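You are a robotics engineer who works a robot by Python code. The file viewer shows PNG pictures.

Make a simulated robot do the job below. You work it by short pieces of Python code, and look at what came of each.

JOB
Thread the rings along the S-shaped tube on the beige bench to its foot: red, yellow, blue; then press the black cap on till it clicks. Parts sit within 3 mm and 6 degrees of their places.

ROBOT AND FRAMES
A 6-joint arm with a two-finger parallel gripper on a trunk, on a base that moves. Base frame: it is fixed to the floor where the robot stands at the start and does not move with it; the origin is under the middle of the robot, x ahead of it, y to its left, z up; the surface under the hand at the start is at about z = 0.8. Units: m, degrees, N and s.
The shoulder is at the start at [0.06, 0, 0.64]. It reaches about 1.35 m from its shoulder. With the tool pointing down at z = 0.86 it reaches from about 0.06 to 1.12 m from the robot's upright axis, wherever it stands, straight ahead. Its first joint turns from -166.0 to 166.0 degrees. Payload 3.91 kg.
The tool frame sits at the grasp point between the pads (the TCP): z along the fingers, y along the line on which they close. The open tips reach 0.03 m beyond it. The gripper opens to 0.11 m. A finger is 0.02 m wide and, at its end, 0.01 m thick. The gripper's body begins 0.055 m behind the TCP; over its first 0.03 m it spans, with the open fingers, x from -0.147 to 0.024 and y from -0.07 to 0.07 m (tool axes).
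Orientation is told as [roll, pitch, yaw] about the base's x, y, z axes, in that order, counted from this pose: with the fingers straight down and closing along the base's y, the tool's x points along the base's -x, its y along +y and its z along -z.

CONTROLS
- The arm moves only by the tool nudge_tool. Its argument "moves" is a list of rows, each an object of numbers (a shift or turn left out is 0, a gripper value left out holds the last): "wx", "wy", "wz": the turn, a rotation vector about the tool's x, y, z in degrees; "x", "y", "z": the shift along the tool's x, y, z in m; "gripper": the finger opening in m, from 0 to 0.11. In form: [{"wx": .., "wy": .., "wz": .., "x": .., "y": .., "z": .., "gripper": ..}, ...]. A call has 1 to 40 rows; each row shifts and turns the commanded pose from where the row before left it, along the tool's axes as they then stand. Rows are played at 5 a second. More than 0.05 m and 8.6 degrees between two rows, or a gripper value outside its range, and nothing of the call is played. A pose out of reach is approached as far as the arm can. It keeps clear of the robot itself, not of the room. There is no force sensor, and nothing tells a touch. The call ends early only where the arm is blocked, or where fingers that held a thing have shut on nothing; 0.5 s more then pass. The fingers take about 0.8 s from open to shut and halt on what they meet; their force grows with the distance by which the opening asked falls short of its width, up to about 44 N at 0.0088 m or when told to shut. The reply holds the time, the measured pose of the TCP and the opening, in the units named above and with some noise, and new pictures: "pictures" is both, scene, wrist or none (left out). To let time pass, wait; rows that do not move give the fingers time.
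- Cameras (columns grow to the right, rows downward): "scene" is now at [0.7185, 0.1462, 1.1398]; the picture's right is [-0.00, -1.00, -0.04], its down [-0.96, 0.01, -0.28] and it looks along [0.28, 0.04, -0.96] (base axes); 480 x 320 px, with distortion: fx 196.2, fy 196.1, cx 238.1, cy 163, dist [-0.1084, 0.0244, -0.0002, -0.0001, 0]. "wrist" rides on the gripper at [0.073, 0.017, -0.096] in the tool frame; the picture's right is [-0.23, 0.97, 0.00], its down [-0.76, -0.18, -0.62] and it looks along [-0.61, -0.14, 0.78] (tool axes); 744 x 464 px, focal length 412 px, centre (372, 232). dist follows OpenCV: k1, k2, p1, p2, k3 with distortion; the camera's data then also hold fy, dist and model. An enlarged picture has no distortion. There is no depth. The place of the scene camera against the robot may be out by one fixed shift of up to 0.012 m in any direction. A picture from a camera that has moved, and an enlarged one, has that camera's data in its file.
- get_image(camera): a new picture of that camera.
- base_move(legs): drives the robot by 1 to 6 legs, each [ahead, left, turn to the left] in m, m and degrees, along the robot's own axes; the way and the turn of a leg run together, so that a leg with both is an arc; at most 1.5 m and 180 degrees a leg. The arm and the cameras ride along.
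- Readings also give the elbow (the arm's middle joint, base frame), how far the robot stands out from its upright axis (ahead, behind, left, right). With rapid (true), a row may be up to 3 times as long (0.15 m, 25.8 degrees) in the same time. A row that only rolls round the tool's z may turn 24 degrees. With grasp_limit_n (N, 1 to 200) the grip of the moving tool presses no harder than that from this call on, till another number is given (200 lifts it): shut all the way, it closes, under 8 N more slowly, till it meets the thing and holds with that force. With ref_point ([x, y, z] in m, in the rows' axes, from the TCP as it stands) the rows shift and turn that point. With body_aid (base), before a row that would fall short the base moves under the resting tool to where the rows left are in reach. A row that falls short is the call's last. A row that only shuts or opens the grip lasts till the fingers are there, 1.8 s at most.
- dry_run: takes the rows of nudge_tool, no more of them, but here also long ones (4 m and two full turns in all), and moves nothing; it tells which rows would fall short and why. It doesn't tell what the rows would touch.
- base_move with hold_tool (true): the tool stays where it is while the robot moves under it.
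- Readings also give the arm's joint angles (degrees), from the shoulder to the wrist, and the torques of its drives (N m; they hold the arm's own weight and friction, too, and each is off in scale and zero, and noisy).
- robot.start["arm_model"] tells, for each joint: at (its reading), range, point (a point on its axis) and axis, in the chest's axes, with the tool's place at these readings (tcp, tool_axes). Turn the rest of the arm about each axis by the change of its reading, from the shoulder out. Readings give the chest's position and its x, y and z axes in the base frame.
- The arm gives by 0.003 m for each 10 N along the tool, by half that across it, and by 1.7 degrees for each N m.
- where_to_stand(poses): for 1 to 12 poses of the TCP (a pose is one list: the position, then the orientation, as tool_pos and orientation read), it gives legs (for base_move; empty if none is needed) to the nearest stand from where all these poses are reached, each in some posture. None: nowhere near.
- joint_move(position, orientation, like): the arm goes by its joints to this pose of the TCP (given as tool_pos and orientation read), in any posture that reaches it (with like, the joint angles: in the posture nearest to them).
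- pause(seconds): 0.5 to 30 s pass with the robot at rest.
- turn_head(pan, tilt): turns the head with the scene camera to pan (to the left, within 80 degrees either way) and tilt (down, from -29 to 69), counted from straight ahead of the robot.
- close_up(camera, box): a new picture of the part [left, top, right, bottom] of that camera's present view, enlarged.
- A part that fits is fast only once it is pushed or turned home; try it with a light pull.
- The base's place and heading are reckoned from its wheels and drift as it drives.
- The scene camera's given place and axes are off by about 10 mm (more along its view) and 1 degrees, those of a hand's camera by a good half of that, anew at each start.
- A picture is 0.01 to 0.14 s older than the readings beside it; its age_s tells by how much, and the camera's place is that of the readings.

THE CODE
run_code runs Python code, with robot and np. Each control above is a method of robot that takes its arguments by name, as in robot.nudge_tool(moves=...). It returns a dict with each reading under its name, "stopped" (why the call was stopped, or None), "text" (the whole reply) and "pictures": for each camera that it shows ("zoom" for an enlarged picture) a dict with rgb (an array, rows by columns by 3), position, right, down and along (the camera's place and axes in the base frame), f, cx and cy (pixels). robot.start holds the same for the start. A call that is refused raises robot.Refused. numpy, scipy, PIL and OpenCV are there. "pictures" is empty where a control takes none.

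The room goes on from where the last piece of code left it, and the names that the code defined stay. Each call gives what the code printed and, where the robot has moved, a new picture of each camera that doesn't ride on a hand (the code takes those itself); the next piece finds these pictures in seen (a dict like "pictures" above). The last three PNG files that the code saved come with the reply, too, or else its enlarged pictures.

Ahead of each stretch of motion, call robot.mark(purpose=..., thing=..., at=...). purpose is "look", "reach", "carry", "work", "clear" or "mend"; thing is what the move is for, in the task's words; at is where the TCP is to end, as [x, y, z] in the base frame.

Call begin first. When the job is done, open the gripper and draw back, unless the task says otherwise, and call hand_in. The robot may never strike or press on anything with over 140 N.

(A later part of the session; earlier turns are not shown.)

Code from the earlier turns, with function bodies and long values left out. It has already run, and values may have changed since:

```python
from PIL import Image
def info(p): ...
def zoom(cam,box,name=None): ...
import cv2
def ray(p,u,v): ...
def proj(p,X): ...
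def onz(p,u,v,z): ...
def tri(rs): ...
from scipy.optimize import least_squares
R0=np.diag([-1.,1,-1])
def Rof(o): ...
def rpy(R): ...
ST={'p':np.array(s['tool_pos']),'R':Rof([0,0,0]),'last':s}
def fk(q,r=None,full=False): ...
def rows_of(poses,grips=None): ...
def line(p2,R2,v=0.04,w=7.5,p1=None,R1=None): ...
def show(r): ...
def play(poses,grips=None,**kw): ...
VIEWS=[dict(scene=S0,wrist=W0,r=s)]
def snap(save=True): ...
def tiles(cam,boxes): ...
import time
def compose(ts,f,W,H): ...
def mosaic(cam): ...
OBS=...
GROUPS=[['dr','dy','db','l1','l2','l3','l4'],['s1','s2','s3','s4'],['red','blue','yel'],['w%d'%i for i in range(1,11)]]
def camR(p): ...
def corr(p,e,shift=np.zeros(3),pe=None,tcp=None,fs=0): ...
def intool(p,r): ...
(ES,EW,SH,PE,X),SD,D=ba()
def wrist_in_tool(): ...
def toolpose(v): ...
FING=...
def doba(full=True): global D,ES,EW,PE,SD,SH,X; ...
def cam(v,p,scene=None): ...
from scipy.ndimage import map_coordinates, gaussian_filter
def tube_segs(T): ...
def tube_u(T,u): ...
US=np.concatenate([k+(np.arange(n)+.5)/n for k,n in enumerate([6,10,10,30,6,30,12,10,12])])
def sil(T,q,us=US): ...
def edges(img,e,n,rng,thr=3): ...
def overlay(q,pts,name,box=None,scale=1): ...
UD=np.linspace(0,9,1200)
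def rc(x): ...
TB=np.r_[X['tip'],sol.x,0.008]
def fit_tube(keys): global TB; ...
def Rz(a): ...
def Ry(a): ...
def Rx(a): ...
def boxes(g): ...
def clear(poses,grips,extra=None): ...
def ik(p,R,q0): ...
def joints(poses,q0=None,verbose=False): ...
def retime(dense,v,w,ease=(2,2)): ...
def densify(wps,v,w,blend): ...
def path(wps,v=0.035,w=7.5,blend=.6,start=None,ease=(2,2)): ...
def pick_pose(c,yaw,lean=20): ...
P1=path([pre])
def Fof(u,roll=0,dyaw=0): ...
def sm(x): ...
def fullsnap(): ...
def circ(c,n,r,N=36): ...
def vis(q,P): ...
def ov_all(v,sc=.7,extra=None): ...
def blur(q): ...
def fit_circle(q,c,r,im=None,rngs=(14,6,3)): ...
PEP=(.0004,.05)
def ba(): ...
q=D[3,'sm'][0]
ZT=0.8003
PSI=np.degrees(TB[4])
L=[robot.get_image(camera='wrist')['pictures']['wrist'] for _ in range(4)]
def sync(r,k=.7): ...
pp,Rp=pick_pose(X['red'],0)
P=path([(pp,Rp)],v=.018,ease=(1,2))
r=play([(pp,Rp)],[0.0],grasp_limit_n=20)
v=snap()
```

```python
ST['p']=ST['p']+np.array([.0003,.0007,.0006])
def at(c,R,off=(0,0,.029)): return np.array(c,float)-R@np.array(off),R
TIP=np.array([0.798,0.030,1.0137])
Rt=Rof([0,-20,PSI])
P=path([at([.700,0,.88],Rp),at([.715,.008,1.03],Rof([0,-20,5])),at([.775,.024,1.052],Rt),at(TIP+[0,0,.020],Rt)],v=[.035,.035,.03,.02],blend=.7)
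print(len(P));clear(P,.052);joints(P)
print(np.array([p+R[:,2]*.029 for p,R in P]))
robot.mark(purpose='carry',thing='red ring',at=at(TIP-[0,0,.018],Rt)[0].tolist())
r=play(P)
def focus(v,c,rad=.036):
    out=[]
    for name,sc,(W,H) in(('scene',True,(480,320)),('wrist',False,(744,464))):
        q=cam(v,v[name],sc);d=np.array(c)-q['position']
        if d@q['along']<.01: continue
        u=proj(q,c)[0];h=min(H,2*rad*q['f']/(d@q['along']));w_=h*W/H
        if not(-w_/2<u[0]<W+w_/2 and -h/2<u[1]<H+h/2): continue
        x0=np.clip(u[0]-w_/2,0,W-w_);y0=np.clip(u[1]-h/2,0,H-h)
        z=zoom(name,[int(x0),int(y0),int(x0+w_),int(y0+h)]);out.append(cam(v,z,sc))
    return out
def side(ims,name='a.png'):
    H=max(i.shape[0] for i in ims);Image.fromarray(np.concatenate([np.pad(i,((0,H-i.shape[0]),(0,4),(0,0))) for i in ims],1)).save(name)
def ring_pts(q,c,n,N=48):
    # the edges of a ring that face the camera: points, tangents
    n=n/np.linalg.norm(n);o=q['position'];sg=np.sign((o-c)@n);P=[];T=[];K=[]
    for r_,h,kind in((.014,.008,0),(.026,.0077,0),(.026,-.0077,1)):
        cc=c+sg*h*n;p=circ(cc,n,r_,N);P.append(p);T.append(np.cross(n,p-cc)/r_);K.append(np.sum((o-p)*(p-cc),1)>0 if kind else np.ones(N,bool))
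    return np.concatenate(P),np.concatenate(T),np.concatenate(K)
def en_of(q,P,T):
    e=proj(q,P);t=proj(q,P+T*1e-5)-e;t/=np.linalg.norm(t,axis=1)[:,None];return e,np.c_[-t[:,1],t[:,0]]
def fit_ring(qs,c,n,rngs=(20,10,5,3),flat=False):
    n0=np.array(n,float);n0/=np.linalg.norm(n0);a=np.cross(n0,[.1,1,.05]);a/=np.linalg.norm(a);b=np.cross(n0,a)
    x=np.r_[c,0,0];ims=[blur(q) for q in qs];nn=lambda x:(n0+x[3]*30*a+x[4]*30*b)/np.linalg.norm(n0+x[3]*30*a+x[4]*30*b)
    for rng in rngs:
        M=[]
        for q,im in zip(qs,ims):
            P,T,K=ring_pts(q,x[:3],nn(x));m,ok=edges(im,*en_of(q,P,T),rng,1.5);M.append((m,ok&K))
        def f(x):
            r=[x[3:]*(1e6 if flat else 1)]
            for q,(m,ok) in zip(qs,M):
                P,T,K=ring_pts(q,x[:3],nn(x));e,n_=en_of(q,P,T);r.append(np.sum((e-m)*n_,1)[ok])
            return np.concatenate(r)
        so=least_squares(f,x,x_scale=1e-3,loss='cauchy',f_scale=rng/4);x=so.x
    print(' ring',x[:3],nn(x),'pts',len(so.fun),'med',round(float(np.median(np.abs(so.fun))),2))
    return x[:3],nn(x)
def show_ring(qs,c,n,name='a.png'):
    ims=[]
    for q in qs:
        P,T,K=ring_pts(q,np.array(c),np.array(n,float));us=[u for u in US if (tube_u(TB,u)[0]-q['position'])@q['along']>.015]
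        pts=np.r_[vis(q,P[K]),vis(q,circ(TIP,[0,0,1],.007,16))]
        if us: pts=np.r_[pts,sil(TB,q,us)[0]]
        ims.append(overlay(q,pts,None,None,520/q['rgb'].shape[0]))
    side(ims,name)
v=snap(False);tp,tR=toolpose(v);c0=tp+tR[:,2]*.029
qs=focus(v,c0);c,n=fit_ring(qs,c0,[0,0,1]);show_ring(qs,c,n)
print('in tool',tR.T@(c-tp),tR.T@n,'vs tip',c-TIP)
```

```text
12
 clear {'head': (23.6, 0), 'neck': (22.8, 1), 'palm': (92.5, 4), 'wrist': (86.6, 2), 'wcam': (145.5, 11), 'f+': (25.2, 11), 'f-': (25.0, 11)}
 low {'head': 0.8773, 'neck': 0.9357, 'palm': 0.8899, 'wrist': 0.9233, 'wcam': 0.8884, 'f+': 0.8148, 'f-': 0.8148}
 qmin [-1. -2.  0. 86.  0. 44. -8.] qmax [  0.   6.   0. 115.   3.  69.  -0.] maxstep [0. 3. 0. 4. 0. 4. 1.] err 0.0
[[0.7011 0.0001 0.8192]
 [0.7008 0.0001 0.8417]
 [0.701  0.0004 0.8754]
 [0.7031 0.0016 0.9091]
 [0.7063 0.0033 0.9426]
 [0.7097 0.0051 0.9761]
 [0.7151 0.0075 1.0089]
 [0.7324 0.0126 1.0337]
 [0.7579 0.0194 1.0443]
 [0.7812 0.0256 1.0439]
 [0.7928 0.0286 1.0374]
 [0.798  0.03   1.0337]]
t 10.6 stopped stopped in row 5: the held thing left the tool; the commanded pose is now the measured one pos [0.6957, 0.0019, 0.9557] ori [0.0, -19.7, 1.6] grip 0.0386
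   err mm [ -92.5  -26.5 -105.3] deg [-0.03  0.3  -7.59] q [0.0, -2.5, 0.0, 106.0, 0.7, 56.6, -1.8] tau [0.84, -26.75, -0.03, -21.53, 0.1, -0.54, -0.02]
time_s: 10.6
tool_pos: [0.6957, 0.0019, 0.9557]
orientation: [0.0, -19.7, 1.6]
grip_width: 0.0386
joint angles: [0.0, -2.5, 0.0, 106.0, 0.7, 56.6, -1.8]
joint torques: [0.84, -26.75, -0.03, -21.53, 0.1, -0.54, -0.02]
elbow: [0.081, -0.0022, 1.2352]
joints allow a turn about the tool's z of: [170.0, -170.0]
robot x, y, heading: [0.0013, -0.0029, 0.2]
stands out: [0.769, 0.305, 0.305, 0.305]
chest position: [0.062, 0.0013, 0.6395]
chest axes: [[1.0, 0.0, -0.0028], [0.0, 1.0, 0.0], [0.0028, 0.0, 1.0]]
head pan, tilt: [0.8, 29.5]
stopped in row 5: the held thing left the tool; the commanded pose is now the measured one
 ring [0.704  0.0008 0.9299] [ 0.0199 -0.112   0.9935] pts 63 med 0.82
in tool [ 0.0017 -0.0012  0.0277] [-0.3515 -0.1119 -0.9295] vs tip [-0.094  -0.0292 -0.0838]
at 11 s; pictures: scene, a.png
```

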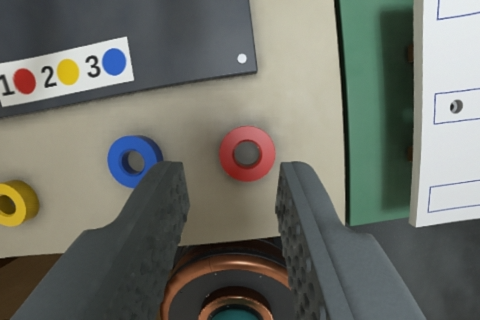

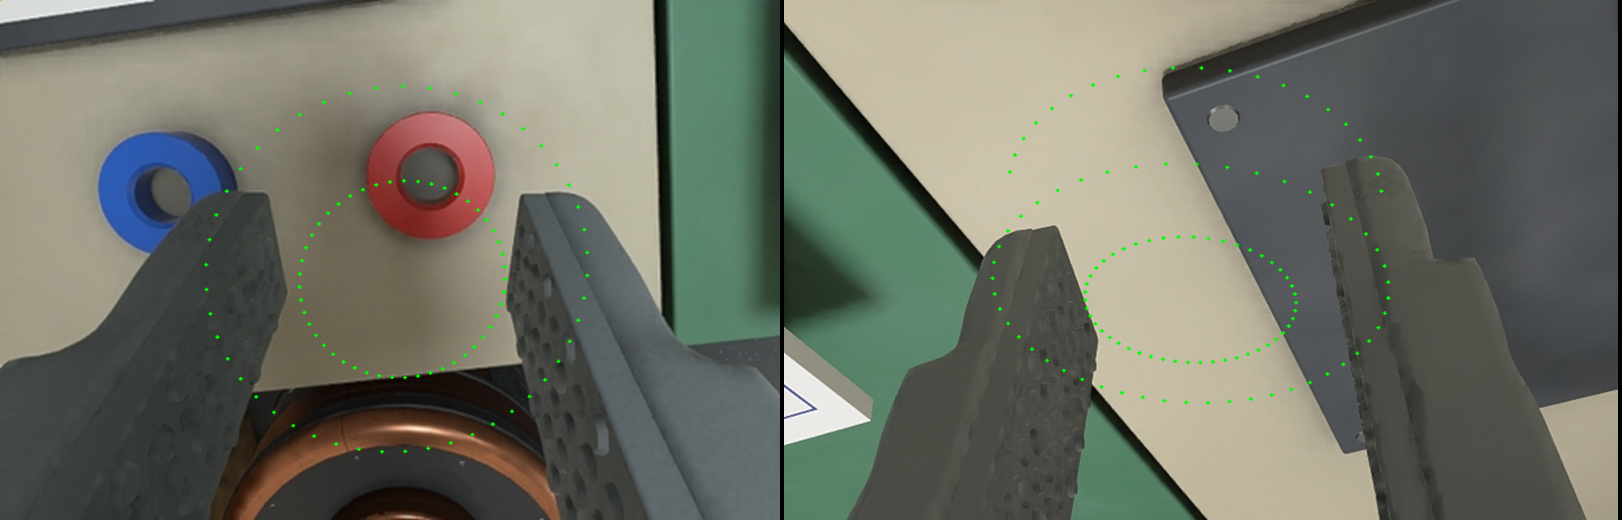

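```python
v5=v
qs=focus(v,X['red']-[0,0,.008],.04);c,n=fit_ring(qs,X['red']-[0,0,.008],[0,0,1],rngs=(30,20,10,5,3));show_ring(qs,c,n);print('moved',c-(X['red']-[0,0,.008]))
RED=c.copy()
v4=VIEWS[4];tp,tR=toolpose(v4);q4=[cam(v4,'scene'),cam(v4,'wrist')]
c,n=fit_ring(q4,X['red']-[0,0,.008],[0,0,1],rngs=(6,3,2));print('in tool at grip',tR.T@(c-tp),tR.T@n)
ims=[]
for q in q4:
    P=np.array([[a*.01,b*.02515,z] for a in(-1,1) for b in(-1,1) for z in(.03,.02,.01,0)])@tR.T+tp
    ims.append(overlay(q,vis(q,P),None,[100,80,380,300] if len(ims)==0 else [220,60,540,280],2.6))
side(ims,'b.png')
tp,tR=toolpose(v);q=cam(v,'wrist');Image.fromarray(q['rgb']).save('w.png')
```

```text
ring [ 0.7014 -0.0071  0.8094] [-0.0177  0.071   0.9973] pts 123 med 0.5
moved [ 0.0007 -0.0065  0.0011]
 ring [ 0.7006 -0.001   0.8083] [-0.0043  0.003   1.    ] pts 212 med 0.26
in tool at grip [ 0.001  -0.0001  0.0292] [-0.3354  0.0044 -0.9421]
at 12 s; pictures: a.png, b.png, w.png
```

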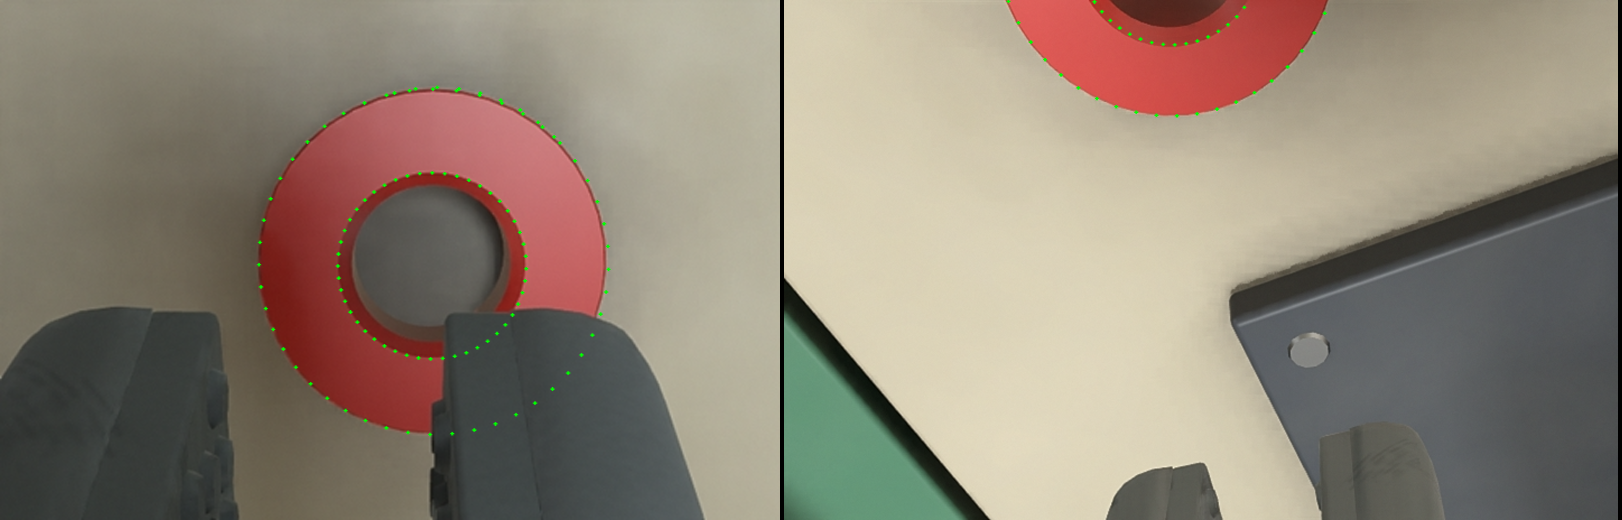

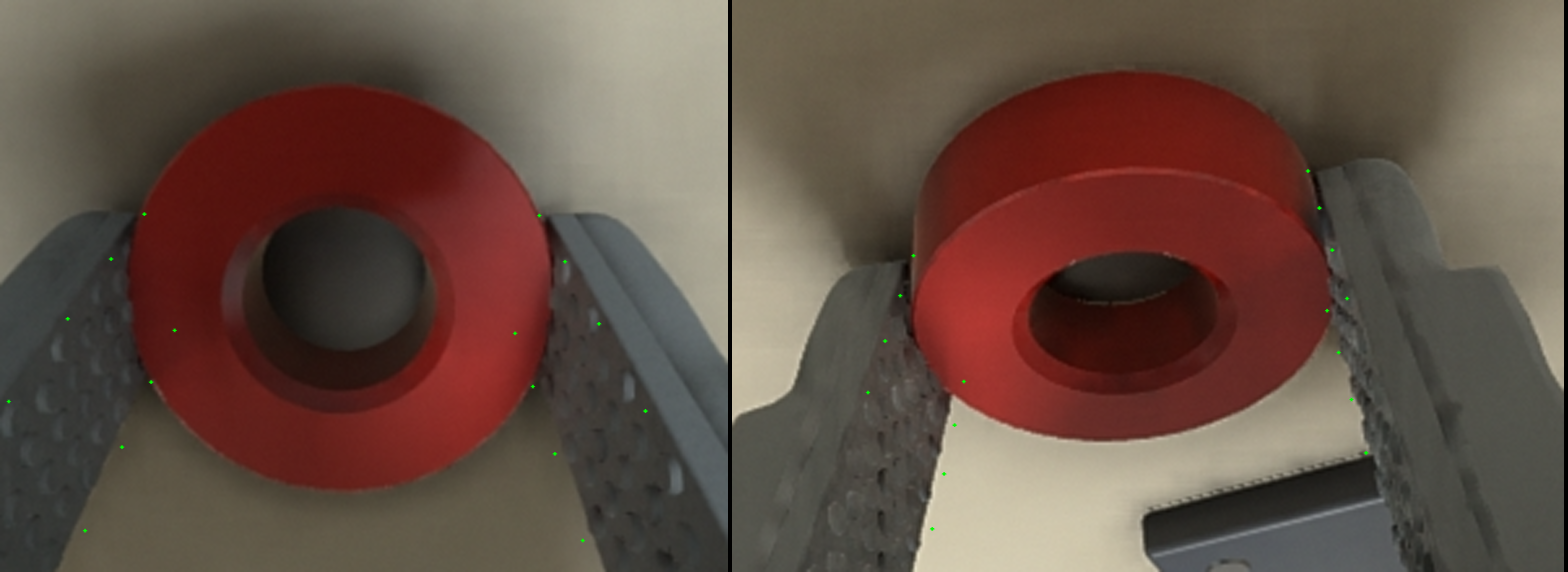

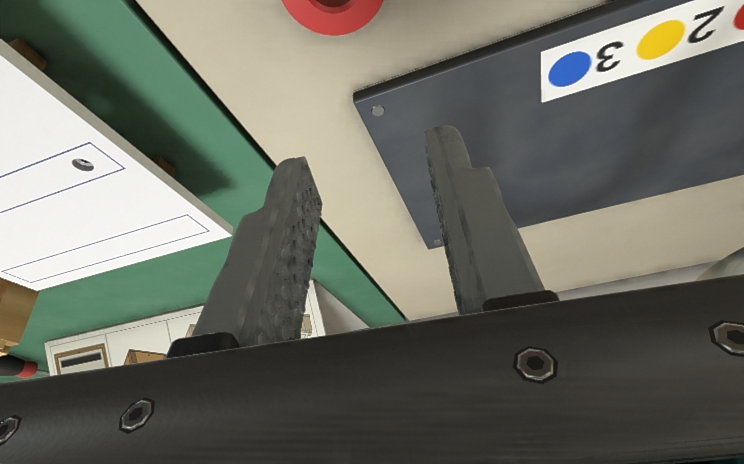

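```python
qs=focus(v5,RED,.04);RED,n=fit_ring(qs,RED,[0,0,1],rngs=(6,3,2),flat=True)
def pick_pose(c,yaw,lean=0,gap=.001):
    R=Rof([0,-lean,yaw]);l=np.radians(lean);off=.03-(.008-gap-.0095*np.sin(l))/np.cos(l)
    return np.array([c[0],c[1],ZT+.008])-R[:,2]*off,R
for nm,c,opts in(('red',RED,[(-45,0),(-60,0),(-75,0),(-30,5),(-45,5),(-20,10)]),('blue',X['blue'],[(-5,0),(-5,5),(-5,8)]),('yel',X['yel'],[(9,0),(25,0),(9,5)])):
    for yaw,lean in opts:
        p_,R_=pick_pose(c,yaw,lean);print(nm,yaw,lean);clear([(p_+[0,0,z],R_) for z in np.arange(0,.22,.02)],.078)
```

```text
ring [ 0.7014 -0.0067  0.8089] [-0.  0.  1.] pts 94 med 0.36
red -45 0
 clear {'head': (39.3, 7), 'neck': (46.3, 4), 'palm': (22.6, 6), 'wrist': (31.3, 3), 'wcam': (92.1, 3), 'f+': (43.0, 5), 'f-': (98.9, 0)}
 low {'head': 0.8409, 'neck': 0.9263, 'palm': 0.8863, 'wrist': 0.9313, 'wcam': 0.9105, 'f+': 0.8013, 'f-': 0.8013}
red -60 0
 clear {'head': (47.1, 6), 'neck': (54.1, 4), 'palm': (24.1, 6), 'wrist': (39.1, 3), 'wcam': (75.2, 3), 'f+': (39.6, 10), 'f-': (110.3, 2)}
 low {'head': 0.8409, 'neck': 0.9263, 'palm': 0.8863, 'wrist': 0.9313, 'wcam': 0.9105, 'f+': 0.8013, 'f-': 0.8013}
red -75 0
 clear {'head': (52.1, 6), 'neck': (55.8, 4), 'palm': (24.9, 1), 'wrist': (39.9, 0), 'wcam': (58.3, 3), 'f+': (39.9, 5), 'f-': (123.7, 2)}
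 low {'head': 0.8409, 'neck': 0.9263, 'palm': 0.8863, 'wrist': 0.9313, 'wcam': 0.9105, 'f+': 0.8013, 'f-': 0.8013}
red -30 5
 clear {'head': (25.1, 7), 'neck': (32.1, 4), 'palm': (41.5, 5), 'wrist': (28.5, 3), 'wcam': (118.7, 4), 'f+': (52.5, 10), 'f-': (90.1, 2)}
 low {'head': 0.8471, 'neck': 0.9267, 'palm': 0.8847, 'wrist': 0.9273, 'wcam': 0.9027, 'f+': 0.8013, 'f-': 0.8013}
red -45 5
 clear {'head': (39.3, 7), 'neck': (46.3, 3), 'palm': (27.2, 5), 'wrist': (31.4, 3), 'wcam': (102.0, 3), 'f+': (42.7, 10), 'f-': (98.7, 2)}
 low {'head': 0.8471, 'neck': 0.9267, 'palm': 0.8847, 'wrist': 0.9273, 'wcam': 0.9027, 'f+': 0.8013, 'f-': 0.8013}
red -20 10
 clear {'head': (12.5, 4), 'neck': (19.5, 3), 'palm': (60.6, 5), 'wrist': (44.3, 3), 'wcam': (139.5, 3), 'f+': (60.8, 10), 'f-': (86.1, 2)}
 low {'head': 0.853, 'neck': 0.9261, 'palm': 0.8825, 'wrist': 0.9223, 'wcam': 0.894, 'f+': 0.8012, 'f-': 0.8012}
blue -5 0
 clear {'head': (7.8, 1), 'neck': (14.5, 0), 'palm': (41.1, 0), 'wrist': (29.0, 0), 'wcam': (114.0, 0), 'f+': (60.9, 7), 'f-': (97.5, 10)}
 low {'head': 0.8409, 'neck': 0.9263, 'palm': 0.8863, 'wrist': 0.9313, 'wcam': 0.9105, 'f+': 0.8013, 'f-': 0.8013}
blue -5 5
 clear {'head': (8.8, 0), 'neck': (15.9, 0), 'palm': (47.4, 3), 'wrist': (37.7, 0), 'wcam': (124.2, 1), 'f+': (60.5, 7), 'f-': (97.0, 10)}
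 low {'head': 0.8471, 'neck': 0.9267, 'palm': 0.8847, 'wrist': 0.9273, 'wcam': 0.9027, 'f+': 0.8013, 'f-': 0.8013}
blue -5 8
 clear {'head': (10.9, 0), 'neck': (17.4, 0), 'palm': (51.4, 3), 'wrist': (43.1, 0), 'wcam': (130.2, 1), 'f+': (60.3, 7), 'f-': (96.8, 10)}
 low {'head': 0.8507, 'neck': 0.9264, 'palm': 0.8835, 'wrist': 0.9244, 'wcam': 0.8976, 'f+': 0.8012, 'f-': 0.8012}
yel 9 0
 clear {'head': (1.2, 0), 'neck': (1.1, 0), 'palm': (82.5, 0), 'wrist': (58.3, 0), 'wcam': (174.4, 0), 'f+': (132.9, 3), 'f-': (97.8, 7)}
 low {'head': 0.8409, 'neck': 0.9263, 'palm': 0.8863, 'wrist': 0.9313, 'wcam': 0.9105, 'f+': 0.8013, 'f-': 0.8013}
yel 25 0
 clear {'head': (16.5, 0), 'neck': (19.3, 1), 'palm': (65.0, 3), 'wrist': (49.3, 0), 'wcam': (163.1, 0), 'f+': (142.8, 3), 'f-': (84.0, 7)}
 low {'head': 0.8409, 'neck': 0.9263, 'palm': 0.8863, 'wrist': 0.9313, 'wcam': 0.9105, 'f+': 0.8013, 'f-': 0.8013}
yel 9 5
 clear {'head': (7.5, 0), 'neck': (10.9, 0), 'palm': (89.5, 3), 'wrist': (69.7, 0), 'wcam': (185.2, 1), 'f+': (132.6, 7), 'f-': (97.3, 7)}
 low {'head': 0.8471, 'neck': 0.9267, 'palm': 0.8847, 'wrist': 0.9273, 'wcam': 0.9027, 'f+': 0.8013, 'f-': 0.8013}
at 12 s; pictures: 121_zoom.png, 122_zoom.png
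```

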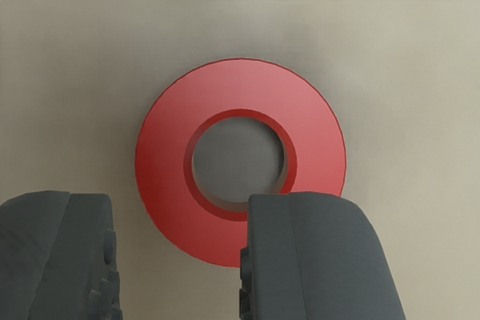

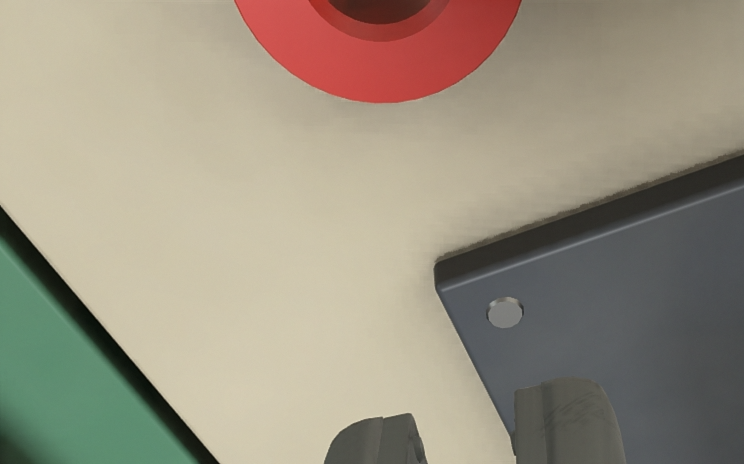

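```python
pp,Rp=pick_pose(RED,-35,0,.001)
v=snap(False);tp,tR=toolpose(v);print(tp-ST['p'],rpy(tR));ST['p']=(ST['p']+tp+toolpose(v5)[0])/3
P=path([(pp+[-.006,0,.06],Rof([0,-7,-30])),(pp+[0,0,.025],Rp),(pp,Rp)],v=[.03,.02,.012]);print(len(P));clear(P,.075);joints(P)
robot.mark(purpose='mend',thing='red ring',at=pp.tolist())
r=play(P,[.072]*len(P),grasp_limit_n=200)
def ring_now(c0=None,n0=(0,0,1),off=(0,0,.023),name='a.png',rngs=(20,10,5,3)):
    v=snap(False);tp,tR=toolpose(v);c0=tp+tR@np.array(off) if c0 is None else c0
    qs=focus(v,c0);c,n=fit_ring(qs,c0,n0,rngs);show_ring(qs,c,n,name);v['qs']=qs
    print(' in tool',tR.T@(c-tp),tR.T@n,'tool err',np.round((tp-ST['p'])*1e3,1))
    return c,n,tR.T@(c-tp),tR.T@n
c,n,ct,nt=ring_now()
```

```text
[ 0.0017 -0.001   0.001 ] [  0.0339 -19.555    1.6812]
11
 clear {'head': (9.2, 3), 'neck': (25.3, 3), 'palm': (30.1, 8), 'wrist': (23.6, 10), 'wcam': (106.4, 7), 'f+': (71.9, 5), 'f-': (91.0, 5)}
 low {'head': 0.8409, 'neck': 0.9263, 'palm': 0.8863, 'wrist': 0.9313, 'wcam': 0.9105, 'f+': 0.8013, 'f-': 0.8013}
 qmin [ -1.  -2.   0. 105.  -4.  57.   1.] qmax [  1.   8.   0. 107.   0.  67.  34.] maxstep [1. 2. 0. 1. 2. 2. 7.] err 0.0
t 14.8 stopped None pos [0.7002, -0.0068, 0.8312] ori [0.2, -0.2, -34.8] grip 0.0721
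   err mm [-1.2 -0.1 -0.1] deg [ 0.05 -0.28  0.2 ] q [0.5, 7.0, 0.0, 107.4, 0.0, 65.2, 34.3] tau [1.05, -35.68, 0.2, -19.64, 0.11, 0.0, 0.05]
 ring [ 0.7009 -0.0071  0.8078] [ 0.0011 -0.0123  0.9999] pts 202 med 0.6
 in tool [-0.0002 -0.0007  0.0233] [-0.0128 -0.0067 -0.9999] tool err [-0.3  0.4 -0.1]
at 15 s; pictures: scene, a.png
```

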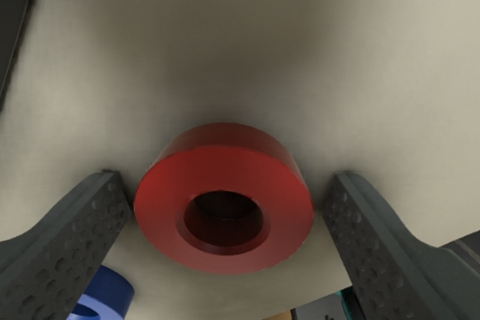

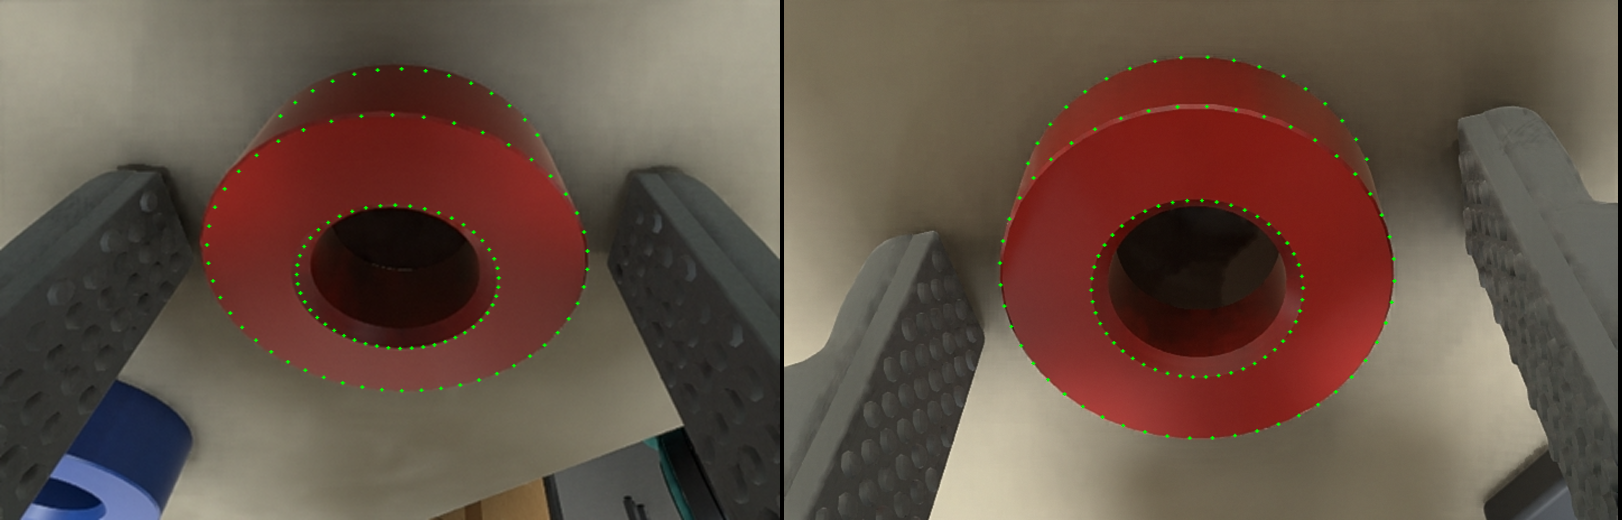

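```python
r=play([(ST['p'],ST['R'])],[0.045])
c,n,ct,nt=ring_now()
robot.mark(purpose='carry',thing='red ring',at=(TIP+[0,0,.005]).tolist())
r=play(path([(pp+[0,0,.015],Rp)],v=.008,ease=(1,1)))
c,n,ct,nt=ring_now(name='b.png')
c,n,ct,nt=ring_now(name='b.png')
```

```text
t 16.0 stopped None pos [0.7005, -0.007, 0.8309] ori [0.1, -0.1, -34.8] grip 0.0502
   err mm [-0.9 -0.3 -0.4] deg [ 0.02 -0.14  0.2 ] q [0.5, 7.0, 0.0, 107.3, 0.0, 65.3, 34.3] tau [1.04, -36.82, -0.11, -20.22, 0.14, 0.07, 0.03]
 ring [ 0.7014 -0.0066  0.8086] [-0.0019 -0.0132  0.9999] pts 196 med 0.68
 in tool [0.0001 0.0001 0.0225] [-0.0072 -0.0122 -0.9999] tool err [ 0.   0.  -0.2]
t 16.9 stopped None pos [0.699, -0.0042, 0.8458] ori [0.1, -0.2, -34.8] grip 0.0502
   err mm [-2.4  2.5 -0.5] deg [-0.03 -0.22  0.2 ] q [0.5, 6.5, 0.0, 106.3, 0.0, 66.9, 34.3] tau [0.89, -35.73, -0.11, -19.74, 0.05, 0.15, 0.04]
 ring [ 0.7014 -0.0066  0.8244] [-0.0071 -0.0091  0.9999] pts 220 med 0.59
 in tool [-0.0001  0.      0.0229] [-0.0036 -0.0101 -0.9999] tool err [-0.2  0.2  1. ]
 ring [ 0.7014 -0.0066  0.8244] [-0.0063 -0.0088  0.9999] pts 219 med 0.57
 in tool [-0.0001  0.      0.0229] [-0.0041 -0.0094 -0.9999] tool err [-0.2  0.2  1. ]
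at 17 s; pictures: scene, a.png, b.png
```

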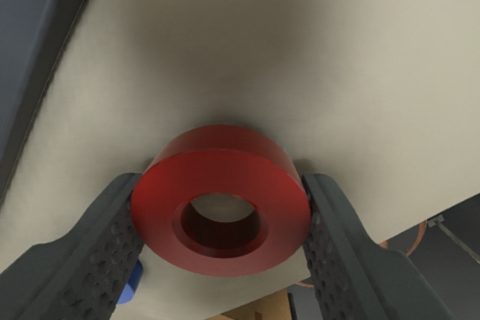

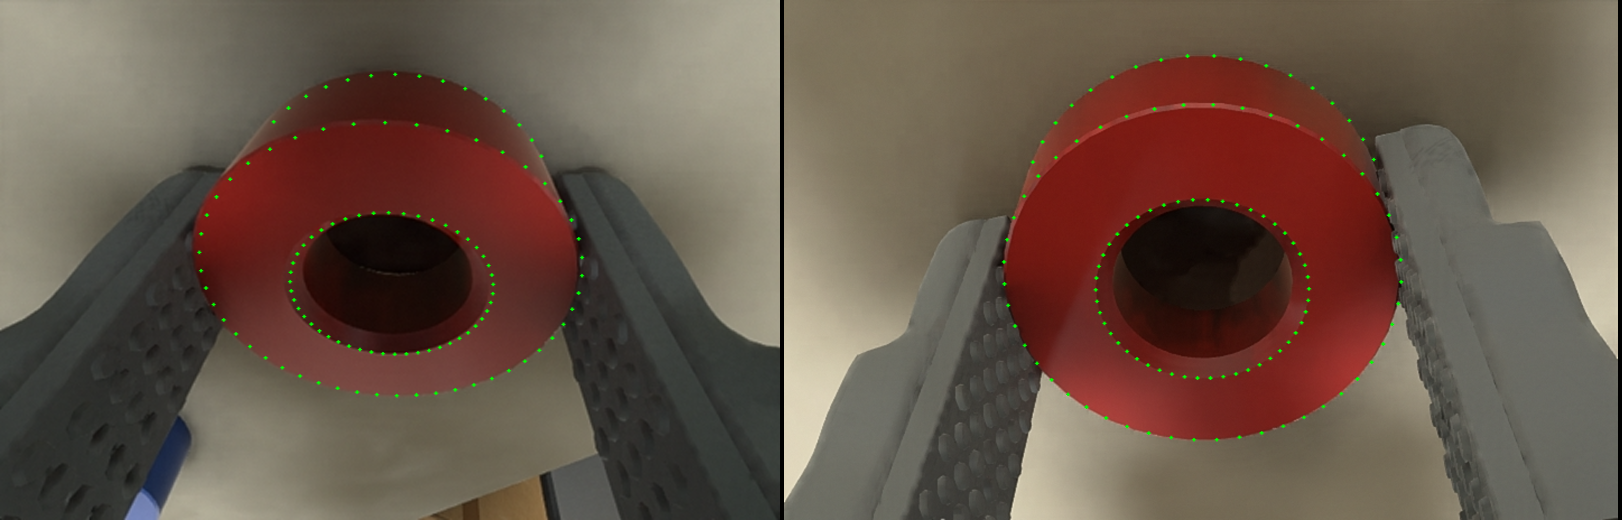

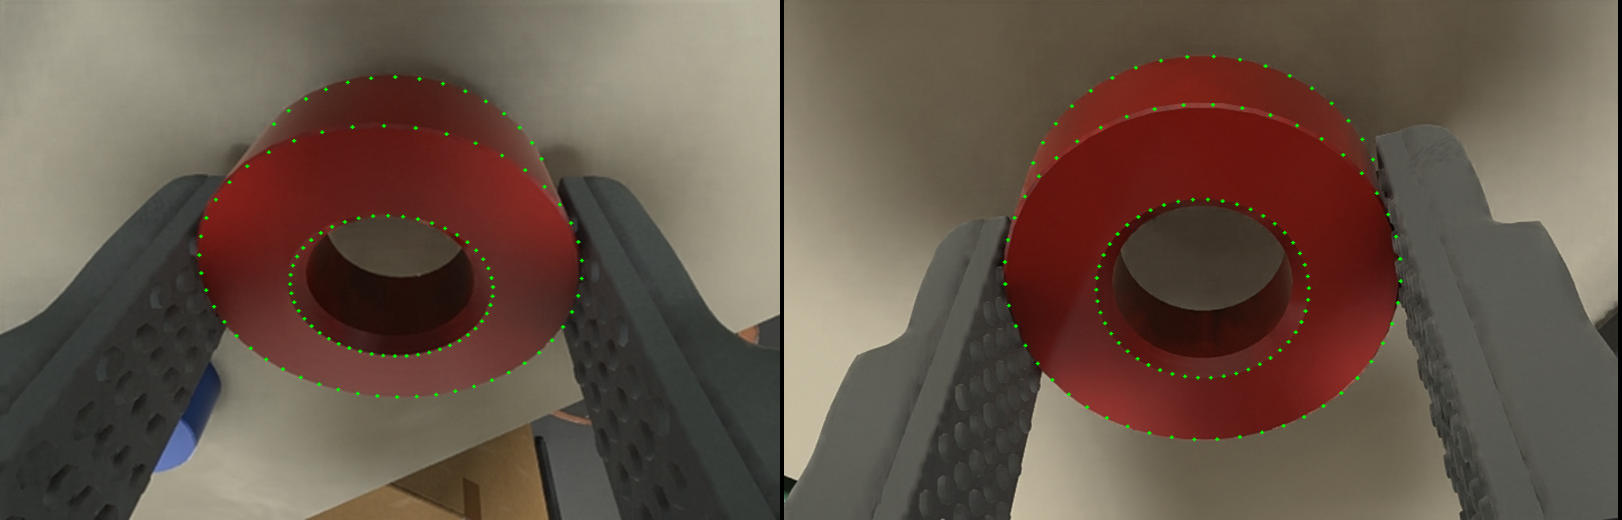

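```python
Rt=Rof([0,0,PSI]);OFF=(0,0,.023)
P=path([at([.703,-.005,.995],Rp,OFF),at([.735,.008,1.042],Rof([0,0,-20]),OFF),at(TIP+[-.008,-.002,.030],Rof([0,0,PSI-2]),OFF),at(TIP+[0,0,.017],Rt,OFF)],v=[.028,.025,.022,.012],blend=.7)
print(len(P));clear(P,.052);joints(P)
r=play(P)
c,n,ct,nt=ring_now();print('vs tip',c-TIP)
```

```text
15
 clear {'head': (26.2, 6), 'neck': (36.7, 2), 'palm': (28.8, 4), 'wrist': (22.8, 2), 'wcam': (102.4, 2), 'f+': (20.7, 14), 'f-': (20.6, 14)}
 low {'head': 0.8651, 'neck': 0.9505, 'palm': 0.9105, 'wrist': 0.9555, 'wcam': 0.9347, 'f+': 0.8255, 'f-': 0.8255}
 qmin [-2.  5.  0. 75. -0. 68. -7.] qmax [  0.  14.   0. 105.  -0.  92.  35.] maxstep [0. 2. 0. 4. 0. 3. 7.] err 0.0
t 20.2 stopped None pos [0.7972, 0.0312, 1.0539] ori [0.1, -0.1, 9.1] grip 0.0502
   err mm [-0.8  1.2  0.2] deg [ 0.11 -0.08 -0.09] q [-2.4, 13.7, 0.0, 75.0, 0.2, 90.8, -6.7] tau [0.63, -44.53, 0.4, -20.65, 0.24, -0.02, 0.08]
 ring [0.7958 0.0304 1.0319] [ 0.0082 -0.0014  1.    ] pts 198 med 0.5
 in tool [ 0.0001 -0.      0.0226] [-0.0116 -0.0004 -0.9999] tool err [-2.2  0.3  0.8]
vs tip [-0.0022  0.0004  0.0182]
at 20 s; pictures: scene, a.png
```

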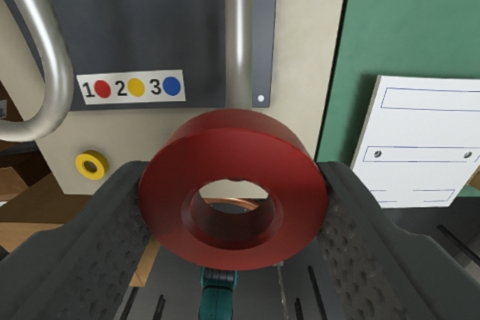

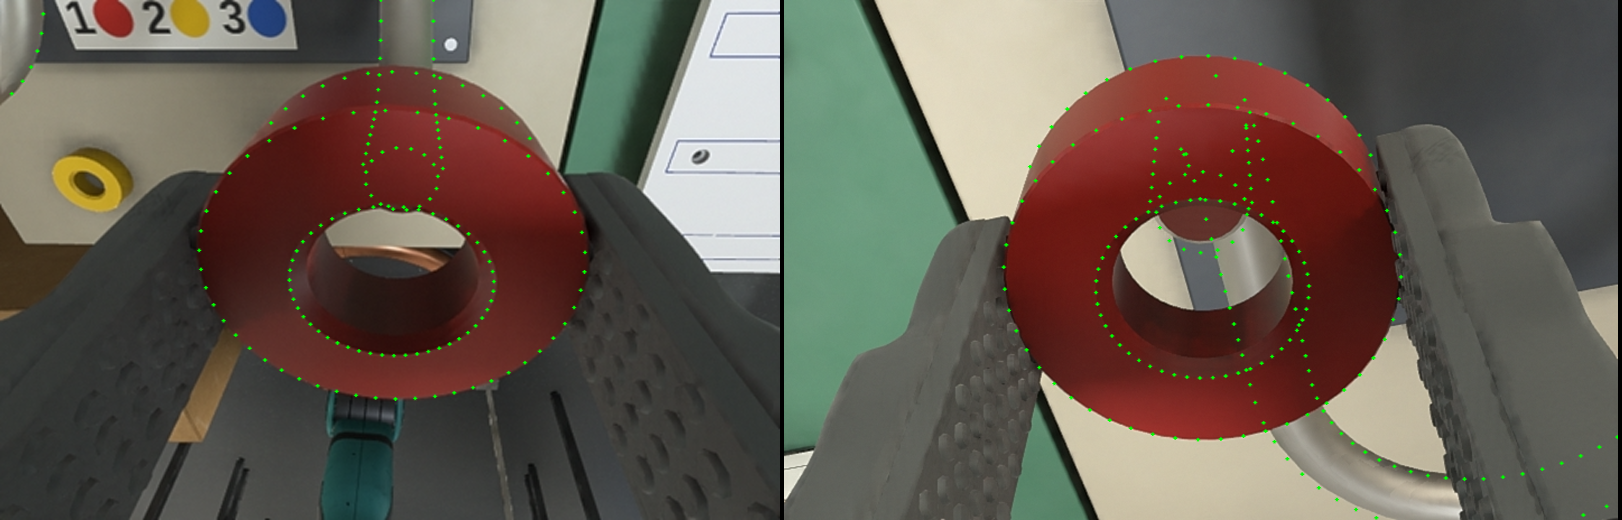

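```python
EX=Rz(PSI)[:,0];EY=Rz(PSI)[:,1]
drop=np.r_[TIP[:2],.979]+EX*.0015
P=path([at(TIP+EX*.0005+[0,0,-.015],Rt,OFF),at(drop,Rt,OFF)],v=.012,ease=(1,1));clear(P,.052)
robot.mark(purpose='carry',thing='red ring',at=P[-1][0].tolist())
r=play(P)
c,n,ct,nt=ring_now();print('vs tip',c-TIP)
```

```text
clear {'head': (26.5, 5), 'neck': (82.9, 5), 'palm': (42.9, 5), 'wrist': (87.9, 5), 'wcam': (102.8, 5), 'f+': (18.1, 2), 'f-': (17.9, 5)}
 low {'head': 1.0116, 'neck': 1.097, 'palm': 1.057, 'wrist': 1.102, 'wcam': 1.0812, 'f+': 0.972, 'f-': 0.972}
t 21.8 stopped None pos [0.7987, 0.0311, 1.0024] ori [0.1, -0.1, 9.1] grip 0.0502
   err mm [-0.8  0.9  0.4] deg [ 0.11 -0.08 -0.09] q [-2.4, 13.6, 0.0, 80.6, 0.2, 85.4, -6.7] tau [0.99, -45.81, 0.07, -20.57, 0.18, -0.02, 0.09]
 ring [0.7995 0.0313 0.9806] [0.0048 0.0077 1.    ] pts 170 med 0.87
 in tool [ 0.0004 -0.0001  0.0222] [-0.01    0.009  -0.9999] tool err [0.3 1.1 0.8]
vs tip [ 0.0015  0.0013 -0.0331]
at 22 s; pictures: scene, a.png
```

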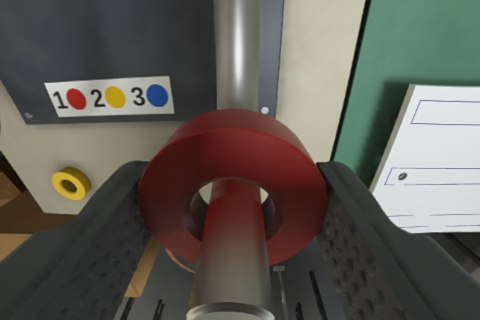

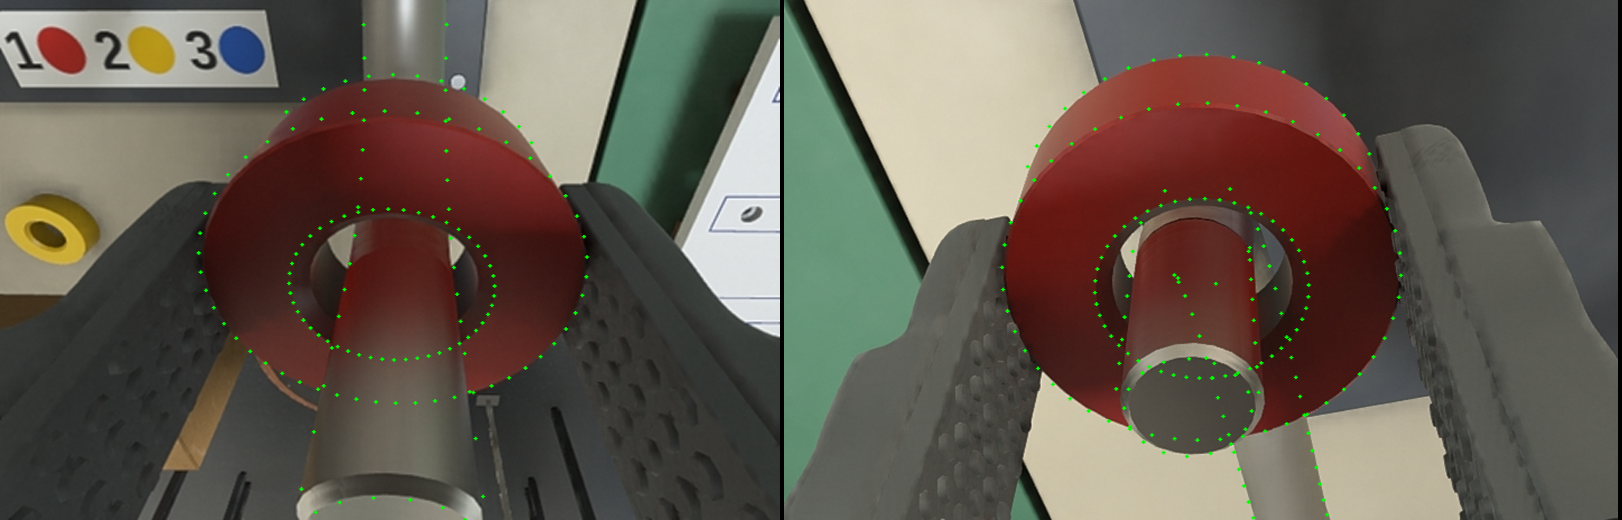

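```python
r=play([(ST['p'],ST['R'])],[.070])
time.sleep(.6)
v=snap()
```

```text
t 22.3 stopped None pos [0.7987, 0.0311, 1.0026] ori [0.1, -0.1, 9.1] grip 0.0703
   err mm [-0.8  0.9  0.6] deg [ 0.11 -0.08 -0.09] q [-2.4, 13.7, 0.0, 80.5, 0.1, 85.4, -6.7] tau [1.1, -45.48, 0.22, -20.55, 0.18, -0.06, 0.04]
at 22 s; pictures: scene, w.png
```

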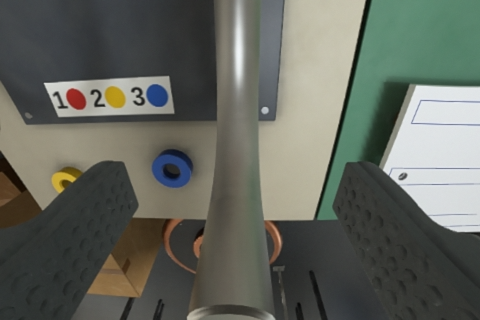

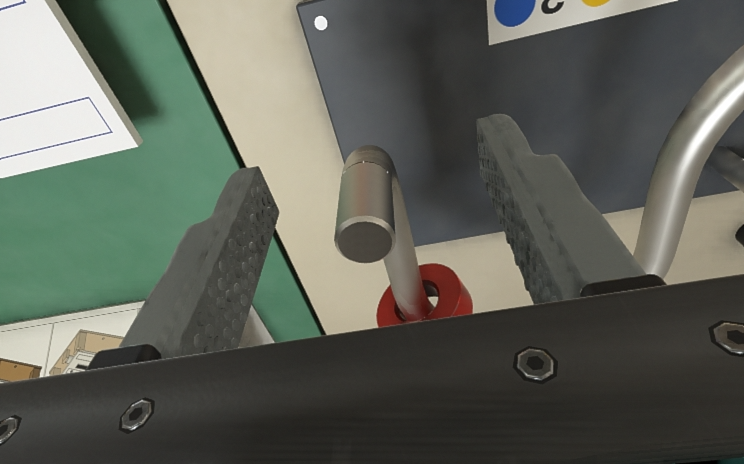

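```python
def colmask(rgb,col):
    h=cv2.cvtColor(rgb,cv2.COLOR_RGB2HSV).astype(int);H,S_,V=h[...,0],h[...,1],h[...,2]
    return {'red':((H<8)|(H>172))&(S_>130),'yel':(H>17)&(H<33)&(S_>150),'blue':(H>100)&(H<122)&(S_>120)}[col]&(V>25)
def find_on_tube(v,col,ur=(1.5,3.8)):
    q=cam(v,'wrist');m=colmask(q['rgb'],col);yy,xx=np.mgrid[:464,:744];valid=yy<(383-xx*109/744)-2;best=[]
    for u in np.arange(*ur,.02):
        p,t=tube_u(TB,u);p=p-[0,0,.004];e=proj(q,np.r_[circ(p+t*.008,t,.026),circ(p-t*.008,t,.026)])
        a=np.zeros(m.shape,np.uint8);cv2.fillConvexPoly(a,cv2.convexHull(np.round(e).astype(np.int32)),1);a=(a>0)&valid
        best.append(((a&m).sum()/max(1,(a|(m&(yy>100))).sum()),u))
    return max(best)
def u_of(c):
    P=np.array([tube_u(TB,u)[0] for u in UD]);u=UD[np.linalg.norm(P-c,axis=1).argmin()];return u,Fof(u).T@(c-tube_u(TB,u)[0])
v=snap(False);sc_,u=find_on_tube(v,'red');print(sc_,u,find_on_tube(VIEWS[-2],'red'))
p_,t_=tube_u(TB,u);qs=focus(v,p_-[0,0,.004])[-1:]
c,n=fit_ring(qs,p_-[0,0,.004],t_,(15,10,5,3));show_ring(qs,c,n);u,d=u_of(c);print(u,d,Fof(u).T@n)
for uu in (2.6,2.8,3.0,3.1,3.2,3.3):
  for lean in (20,30):
    R=Fof(uu)@Ry(-lean)@R0;print(uu,lean);clear([at(tube_u(TB,uu)[0]-[0,0,.004],R,(0,0,.018))],.07)
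```

```text
0.6549506087755571 3.1200000000000014 (np.float64(0.6536428407262698), np.float64(3.1200000000000014))
 ring [0.9084 0.0529 0.9418] [0.8803 0.4744 0.0017] pts 69 med 0.29
3.122602168473728 [ 0.      0.0007 -0.004 ] [ 0.9987 -0.0512  0.0017]
2.6 20
 clear {'head': (35.8, 0), 'neck': (41.6, 0), 'palm': (9.8, 0), 'wrist': (23.8, 0), 'wcam': (28.5, 0), 'f+': (27.0, 0), 'f-': (27.0, 0)}
 low {'head': 0.9896, 'neck': 1.048, 'palm': 1.0022, 'wrist': 1.0356, 'wcam': 1.0007, 'f+': 0.9271, 'f-': 0.9271}
2.6 30
 clear {'head': (43.3, 0), 'neck': (26.6, 0), 'palm': (-6.1, 0), 'wrist': (16.7, 0), 'wcam': (33.6, 0), 'f+': (27.0, 0), 'f-': (27.0, 0)}
 low {'head': 0.9972, 'neck': 1.0397, 'palm': 0.993, 'wrist': 1.019, 'wcam': 0.9786, 'f+': 0.9264, 'f-': 0.9264}
2.8 20
 clear {'head': (35.8, 0), 'neck': (48.0, 0), 'palm': (19.3, 0), 'wrist': (21.9, 0), 'wcam': (20.1, 0), 'f+': (27.0, 0), 'f-': (27.0, 0)}
 low {'head': 0.9896, 'neck': 1.048, 'palm': 1.0022, 'wrist': 1.0356, 'wcam': 1.0007, 'f+': 0.9271, 'f-': 0.9271}
2.8 30
 clear {'head': (43.3, 0), 'neck': (30.4, 0), 'palm': (2.6, 0), 'wrist': (11.7, 0), 'wcam': (24.2, 0), 'f+': (27.0, 0), 'f-': (27.0, 0)}
 low {'head': 0.9972, 'neck': 1.0397, 'palm': 0.993, 'wrist': 1.019, 'wcam': 0.9786, 'f+': 0.9264, 'f-': 0.9264}
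3.0 20
 clear {'head': (35.8, 0), 'neck': (55.5, 0), 'palm': (28.7, 0), 'wrist': (21.6, 0), 'wcam': (11.6, 0), 'f+': (25.1, 0), 'f-': (27.0, 0)}
 low {'head': 0.9896, 'neck': 1.048, 'palm': 1.0022, 'wrist': 1.0356, 'wcam': 1.0007, 'f+': 0.9271, 'f-': 0.9271}
3.0 30
 clear {'head': (43.3, 0), 'neck': (36.6, 0), 'palm': (11.3, 0), 'wrist': (6.7, 0), 'wcam': (14.9, 0), 'f+': (24.4, 0), 'f-': (27.0, 0)}
 low {'head': 0.9972, 'neck': 1.0397, 'palm': 0.993, 'wrist': 1.019, 'wcam': 0.9786, 'f+': 0.9264, 'f-': 0.9264}
3.1 20
 clear {'head': (35.8, 0), 'neck': (67.2, 0), 'palm': (42.0, 0), 'wrist': (23.7, 0), 'wcam': (-4.7, 0), 'f+': (24.3, 0), 'f-': (27.0, 0)}
 low {'head': 0.9896, 'neck': 1.048, 'palm': 1.0022, 'wrist': 1.0356, 'wcam': 1.0007, 'f+': 0.9271, 'f-': 0.9271}
3.1 30
 clear {'head': (43.4, 0), 'neck': (47.6, 0), 'palm': (23.5, 0), 'wrist': (5.1, 0), 'wcam': (-2.5, 0), 'f+': (23.5, 0), 'f-': (27.0, 0)}
 low {'head': 0.9972, 'neck': 1.0397, 'palm': 0.993, 'wrist': 1.019, 'wcam': 0.9786, 'f+': 0.9264, 'f-': 0.9264}
3.2 20
 clear {'head': (35.8, 0), 'neck': (74.3, 0), 'palm': (45.7, 0), 'wrist': (26.6, 0), 'wcam': (1.7, 0), 'f+': (23.8, 0), 'f-': (27.0, 0)}
 low {'head': 0.9896, 'neck': 1.048, 'palm': 1.0022, 'wrist': 1.0356, 'wcam': 1.0007, 'f+': 0.9271, 'f-': 0.9271}
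3.2 30
 clear {'head': (43.3, 0), 'neck': (55.8, 0), 'palm': (27.0, 0), 'wrist': (6.5, 0), 'wcam': (4.8, 0), 'f+': (22.0, 0), 'f-': (27.0, 0)}
 low {'head': 0.9972, 'neck': 1.0397, 'palm': 0.993, 'wrist': 1.019, 'wcam': 0.9786, 'f+': 0.9264, 'f-': 0.9264}
3.3 20
 clear {'head': (35.8, 0), 'neck': (84.8, 0), 'palm': (47.0, 0), 'wrist': (43.2, 0), 'wcam': (35.5, 0), 'f+': (23.8, 0), 'f-': (27.0, 0)}
 low {'head': 0.9896, 'neck': 1.048, 'palm': 1.0022, 'wrist': 1.0356, 'wcam': 1.0007, 'f+': 0.9271, 'f-': 0.9271}
3.3 30
 clear {'head': (43.4, 0), 'neck': (70.5, 0), 'palm': (32.1, 0), 'wrist': (35.2, 0), 'wcam': (37.8, 0), 'f+': (22.0, 0), 'f-': (27.0, 0)}
 low {'head': 0.9972, 'neck': 1.0397, 'palm': 0.993, 'wrist': 1.019, 'wcam': 0.9786, 'f+': 0.9264, 'f-': 0.9264}
at 22 s; pictures: a.png
```

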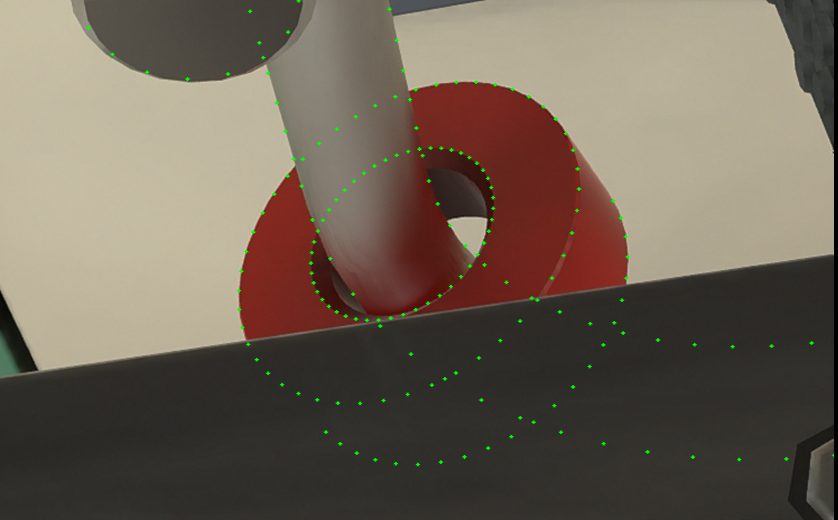

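```python
RC,RN,RU=c.copy(),n.copy(),u
for lean in (10,15,20):
  for roll in (0,-15,-25):
    R=Fof(RU,roll)@Ry(-lean)@R0;print(lean,roll);clear([at(RC,R,(0,0,.019))],.07)
```

```text
10 0
 clear {'head': (27.3, 0), 'neck': (88.2, 0), 'palm': (56.7, 0), 'wrist': (46.3, 0), 'wcam': (10.2, 0), 'f+': (25.4, 0), 'f-': (26.3, 0)}
 low {'head': 0.9811, 'neck': 1.0541, 'palm': 1.0105, 'wrist': 1.0503, 'wcam': 1.0221, 'f+': 0.9292, 'f-': 0.9292}
10 -15
 clear {'head': (34.5, 0), 'neck': (95.3, 0), 'palm': (58.9, 0), 'wrist': (56.1, 0), 'wcam': (21.9, 0), 'f+': (24.6, 0), 'f-': (27.3, 0)}
 low {'head': 0.9686, 'neck': 1.0399, 'palm': 0.9901, 'wrist': 1.0324, 'wcam': 1.0158, 'f+': 0.9387, 'f-': 0.9165}
10 -25
 clear {'head': (37.4, 0), 'neck': (101.1, 0), 'palm': (60.0, 0), 'wrist': (64.8, 0), 'wcam': (31.9, 0), 'f+': (24.2, 0), 'f-': (28.0, 0)}
 low {'head': 0.9592, 'neck': 1.0267, 'palm': 0.9745, 'wrist': 1.0169, 'wcam': 1.0088, 'f+': 0.9452, 'f-': 0.9089}
15 0
 clear {'head': (32.2, 0), 'neck': (78.7, 0), 'palm': (52.3, 0), 'wrist': (35.7, 0), 'wcam': (1.1, 0), 'f+': (25.1, 0), 'f-': (26.3, 0)}
 low {'head': 0.986, 'neck': 1.0519, 'palm': 1.0071, 'wrist': 1.0438, 'wcam': 1.0121, 'f+': 0.9286, 'f-': 0.9286}
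15 -15
 clear {'head': (38.2, 0), 'neck': (86.2, 0), 'palm': (55.4, 0), 'wrist': (45.9, 0), 'wcam': (12.3, 0), 'f+': (24.4, 0), 'f-': (27.3, 0)}
 low {'head': 0.9734, 'neck': 1.0378, 'palm': 0.9867, 'wrist': 1.0261, 'wcam': 1.0062, 'f+': 0.9381, 'f-': 0.9159}
15 -25
 clear {'head': (40.4, 0), 'neck': (93.8, 0), 'palm': (57.6, 0), 'wrist': (54.9, 0), 'wcam': (22.2, 0), 'f+': (24.0, 0), 'f-': (28.0, 0)}
 low {'head': 0.9637, 'neck': 1.0247, 'palm': 0.9714, 'wrist': 1.011, 'wcam': 0.9998, 'f+': 0.9446, 'f-': 0.9083}
20 0
 clear {'head': (36.7, 0), 'neck': (68.9, 0), 'palm': (43.7, 0), 'wrist': (25.2, 0), 'wcam': (-5.6, 0), 'f+': (24.7, 0), 'f-': (26.3, 0)}
 low {'head': 0.9906, 'neck': 1.0489, 'palm': 1.0031, 'wrist': 1.0365, 'wcam': 1.0017, 'f+': 0.9281, 'f-': 0.9281}
20 -15
 clear {'head': (41.5, 0), 'neck': (76.9, 0), 'palm': (47.8, 0), 'wrist': (35.9, 0), 'wcam': (3.3, 0), 'f+': (24.0, 0), 'f-': (27.3, 0)}
 low {'head': 0.9778, 'neck': 1.0349, 'palm': 0.9829, 'wrist': 1.0191, 'wcam': 0.9961, 'f+': 0.9376, 'f-': 0.9153}
20 -25
 clear {'head': (42.6, 0), 'neck': (85.0, 0), 'palm': (51.3, 0), 'wrist': (45.0, 0), 'wcam': (13.0, 0), 'f+': (23.8, 0), 'f-': (28.0, 0)}
 low {'head': 0.9678, 'neck': 1.022, 'palm': 0.9678, 'wrist': 1.0044, 'wcam': 0.9903, 'f+': 0.9441, 'f-': 0.9078}
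at 22 s; pictures: none, as the robot has not moved
```

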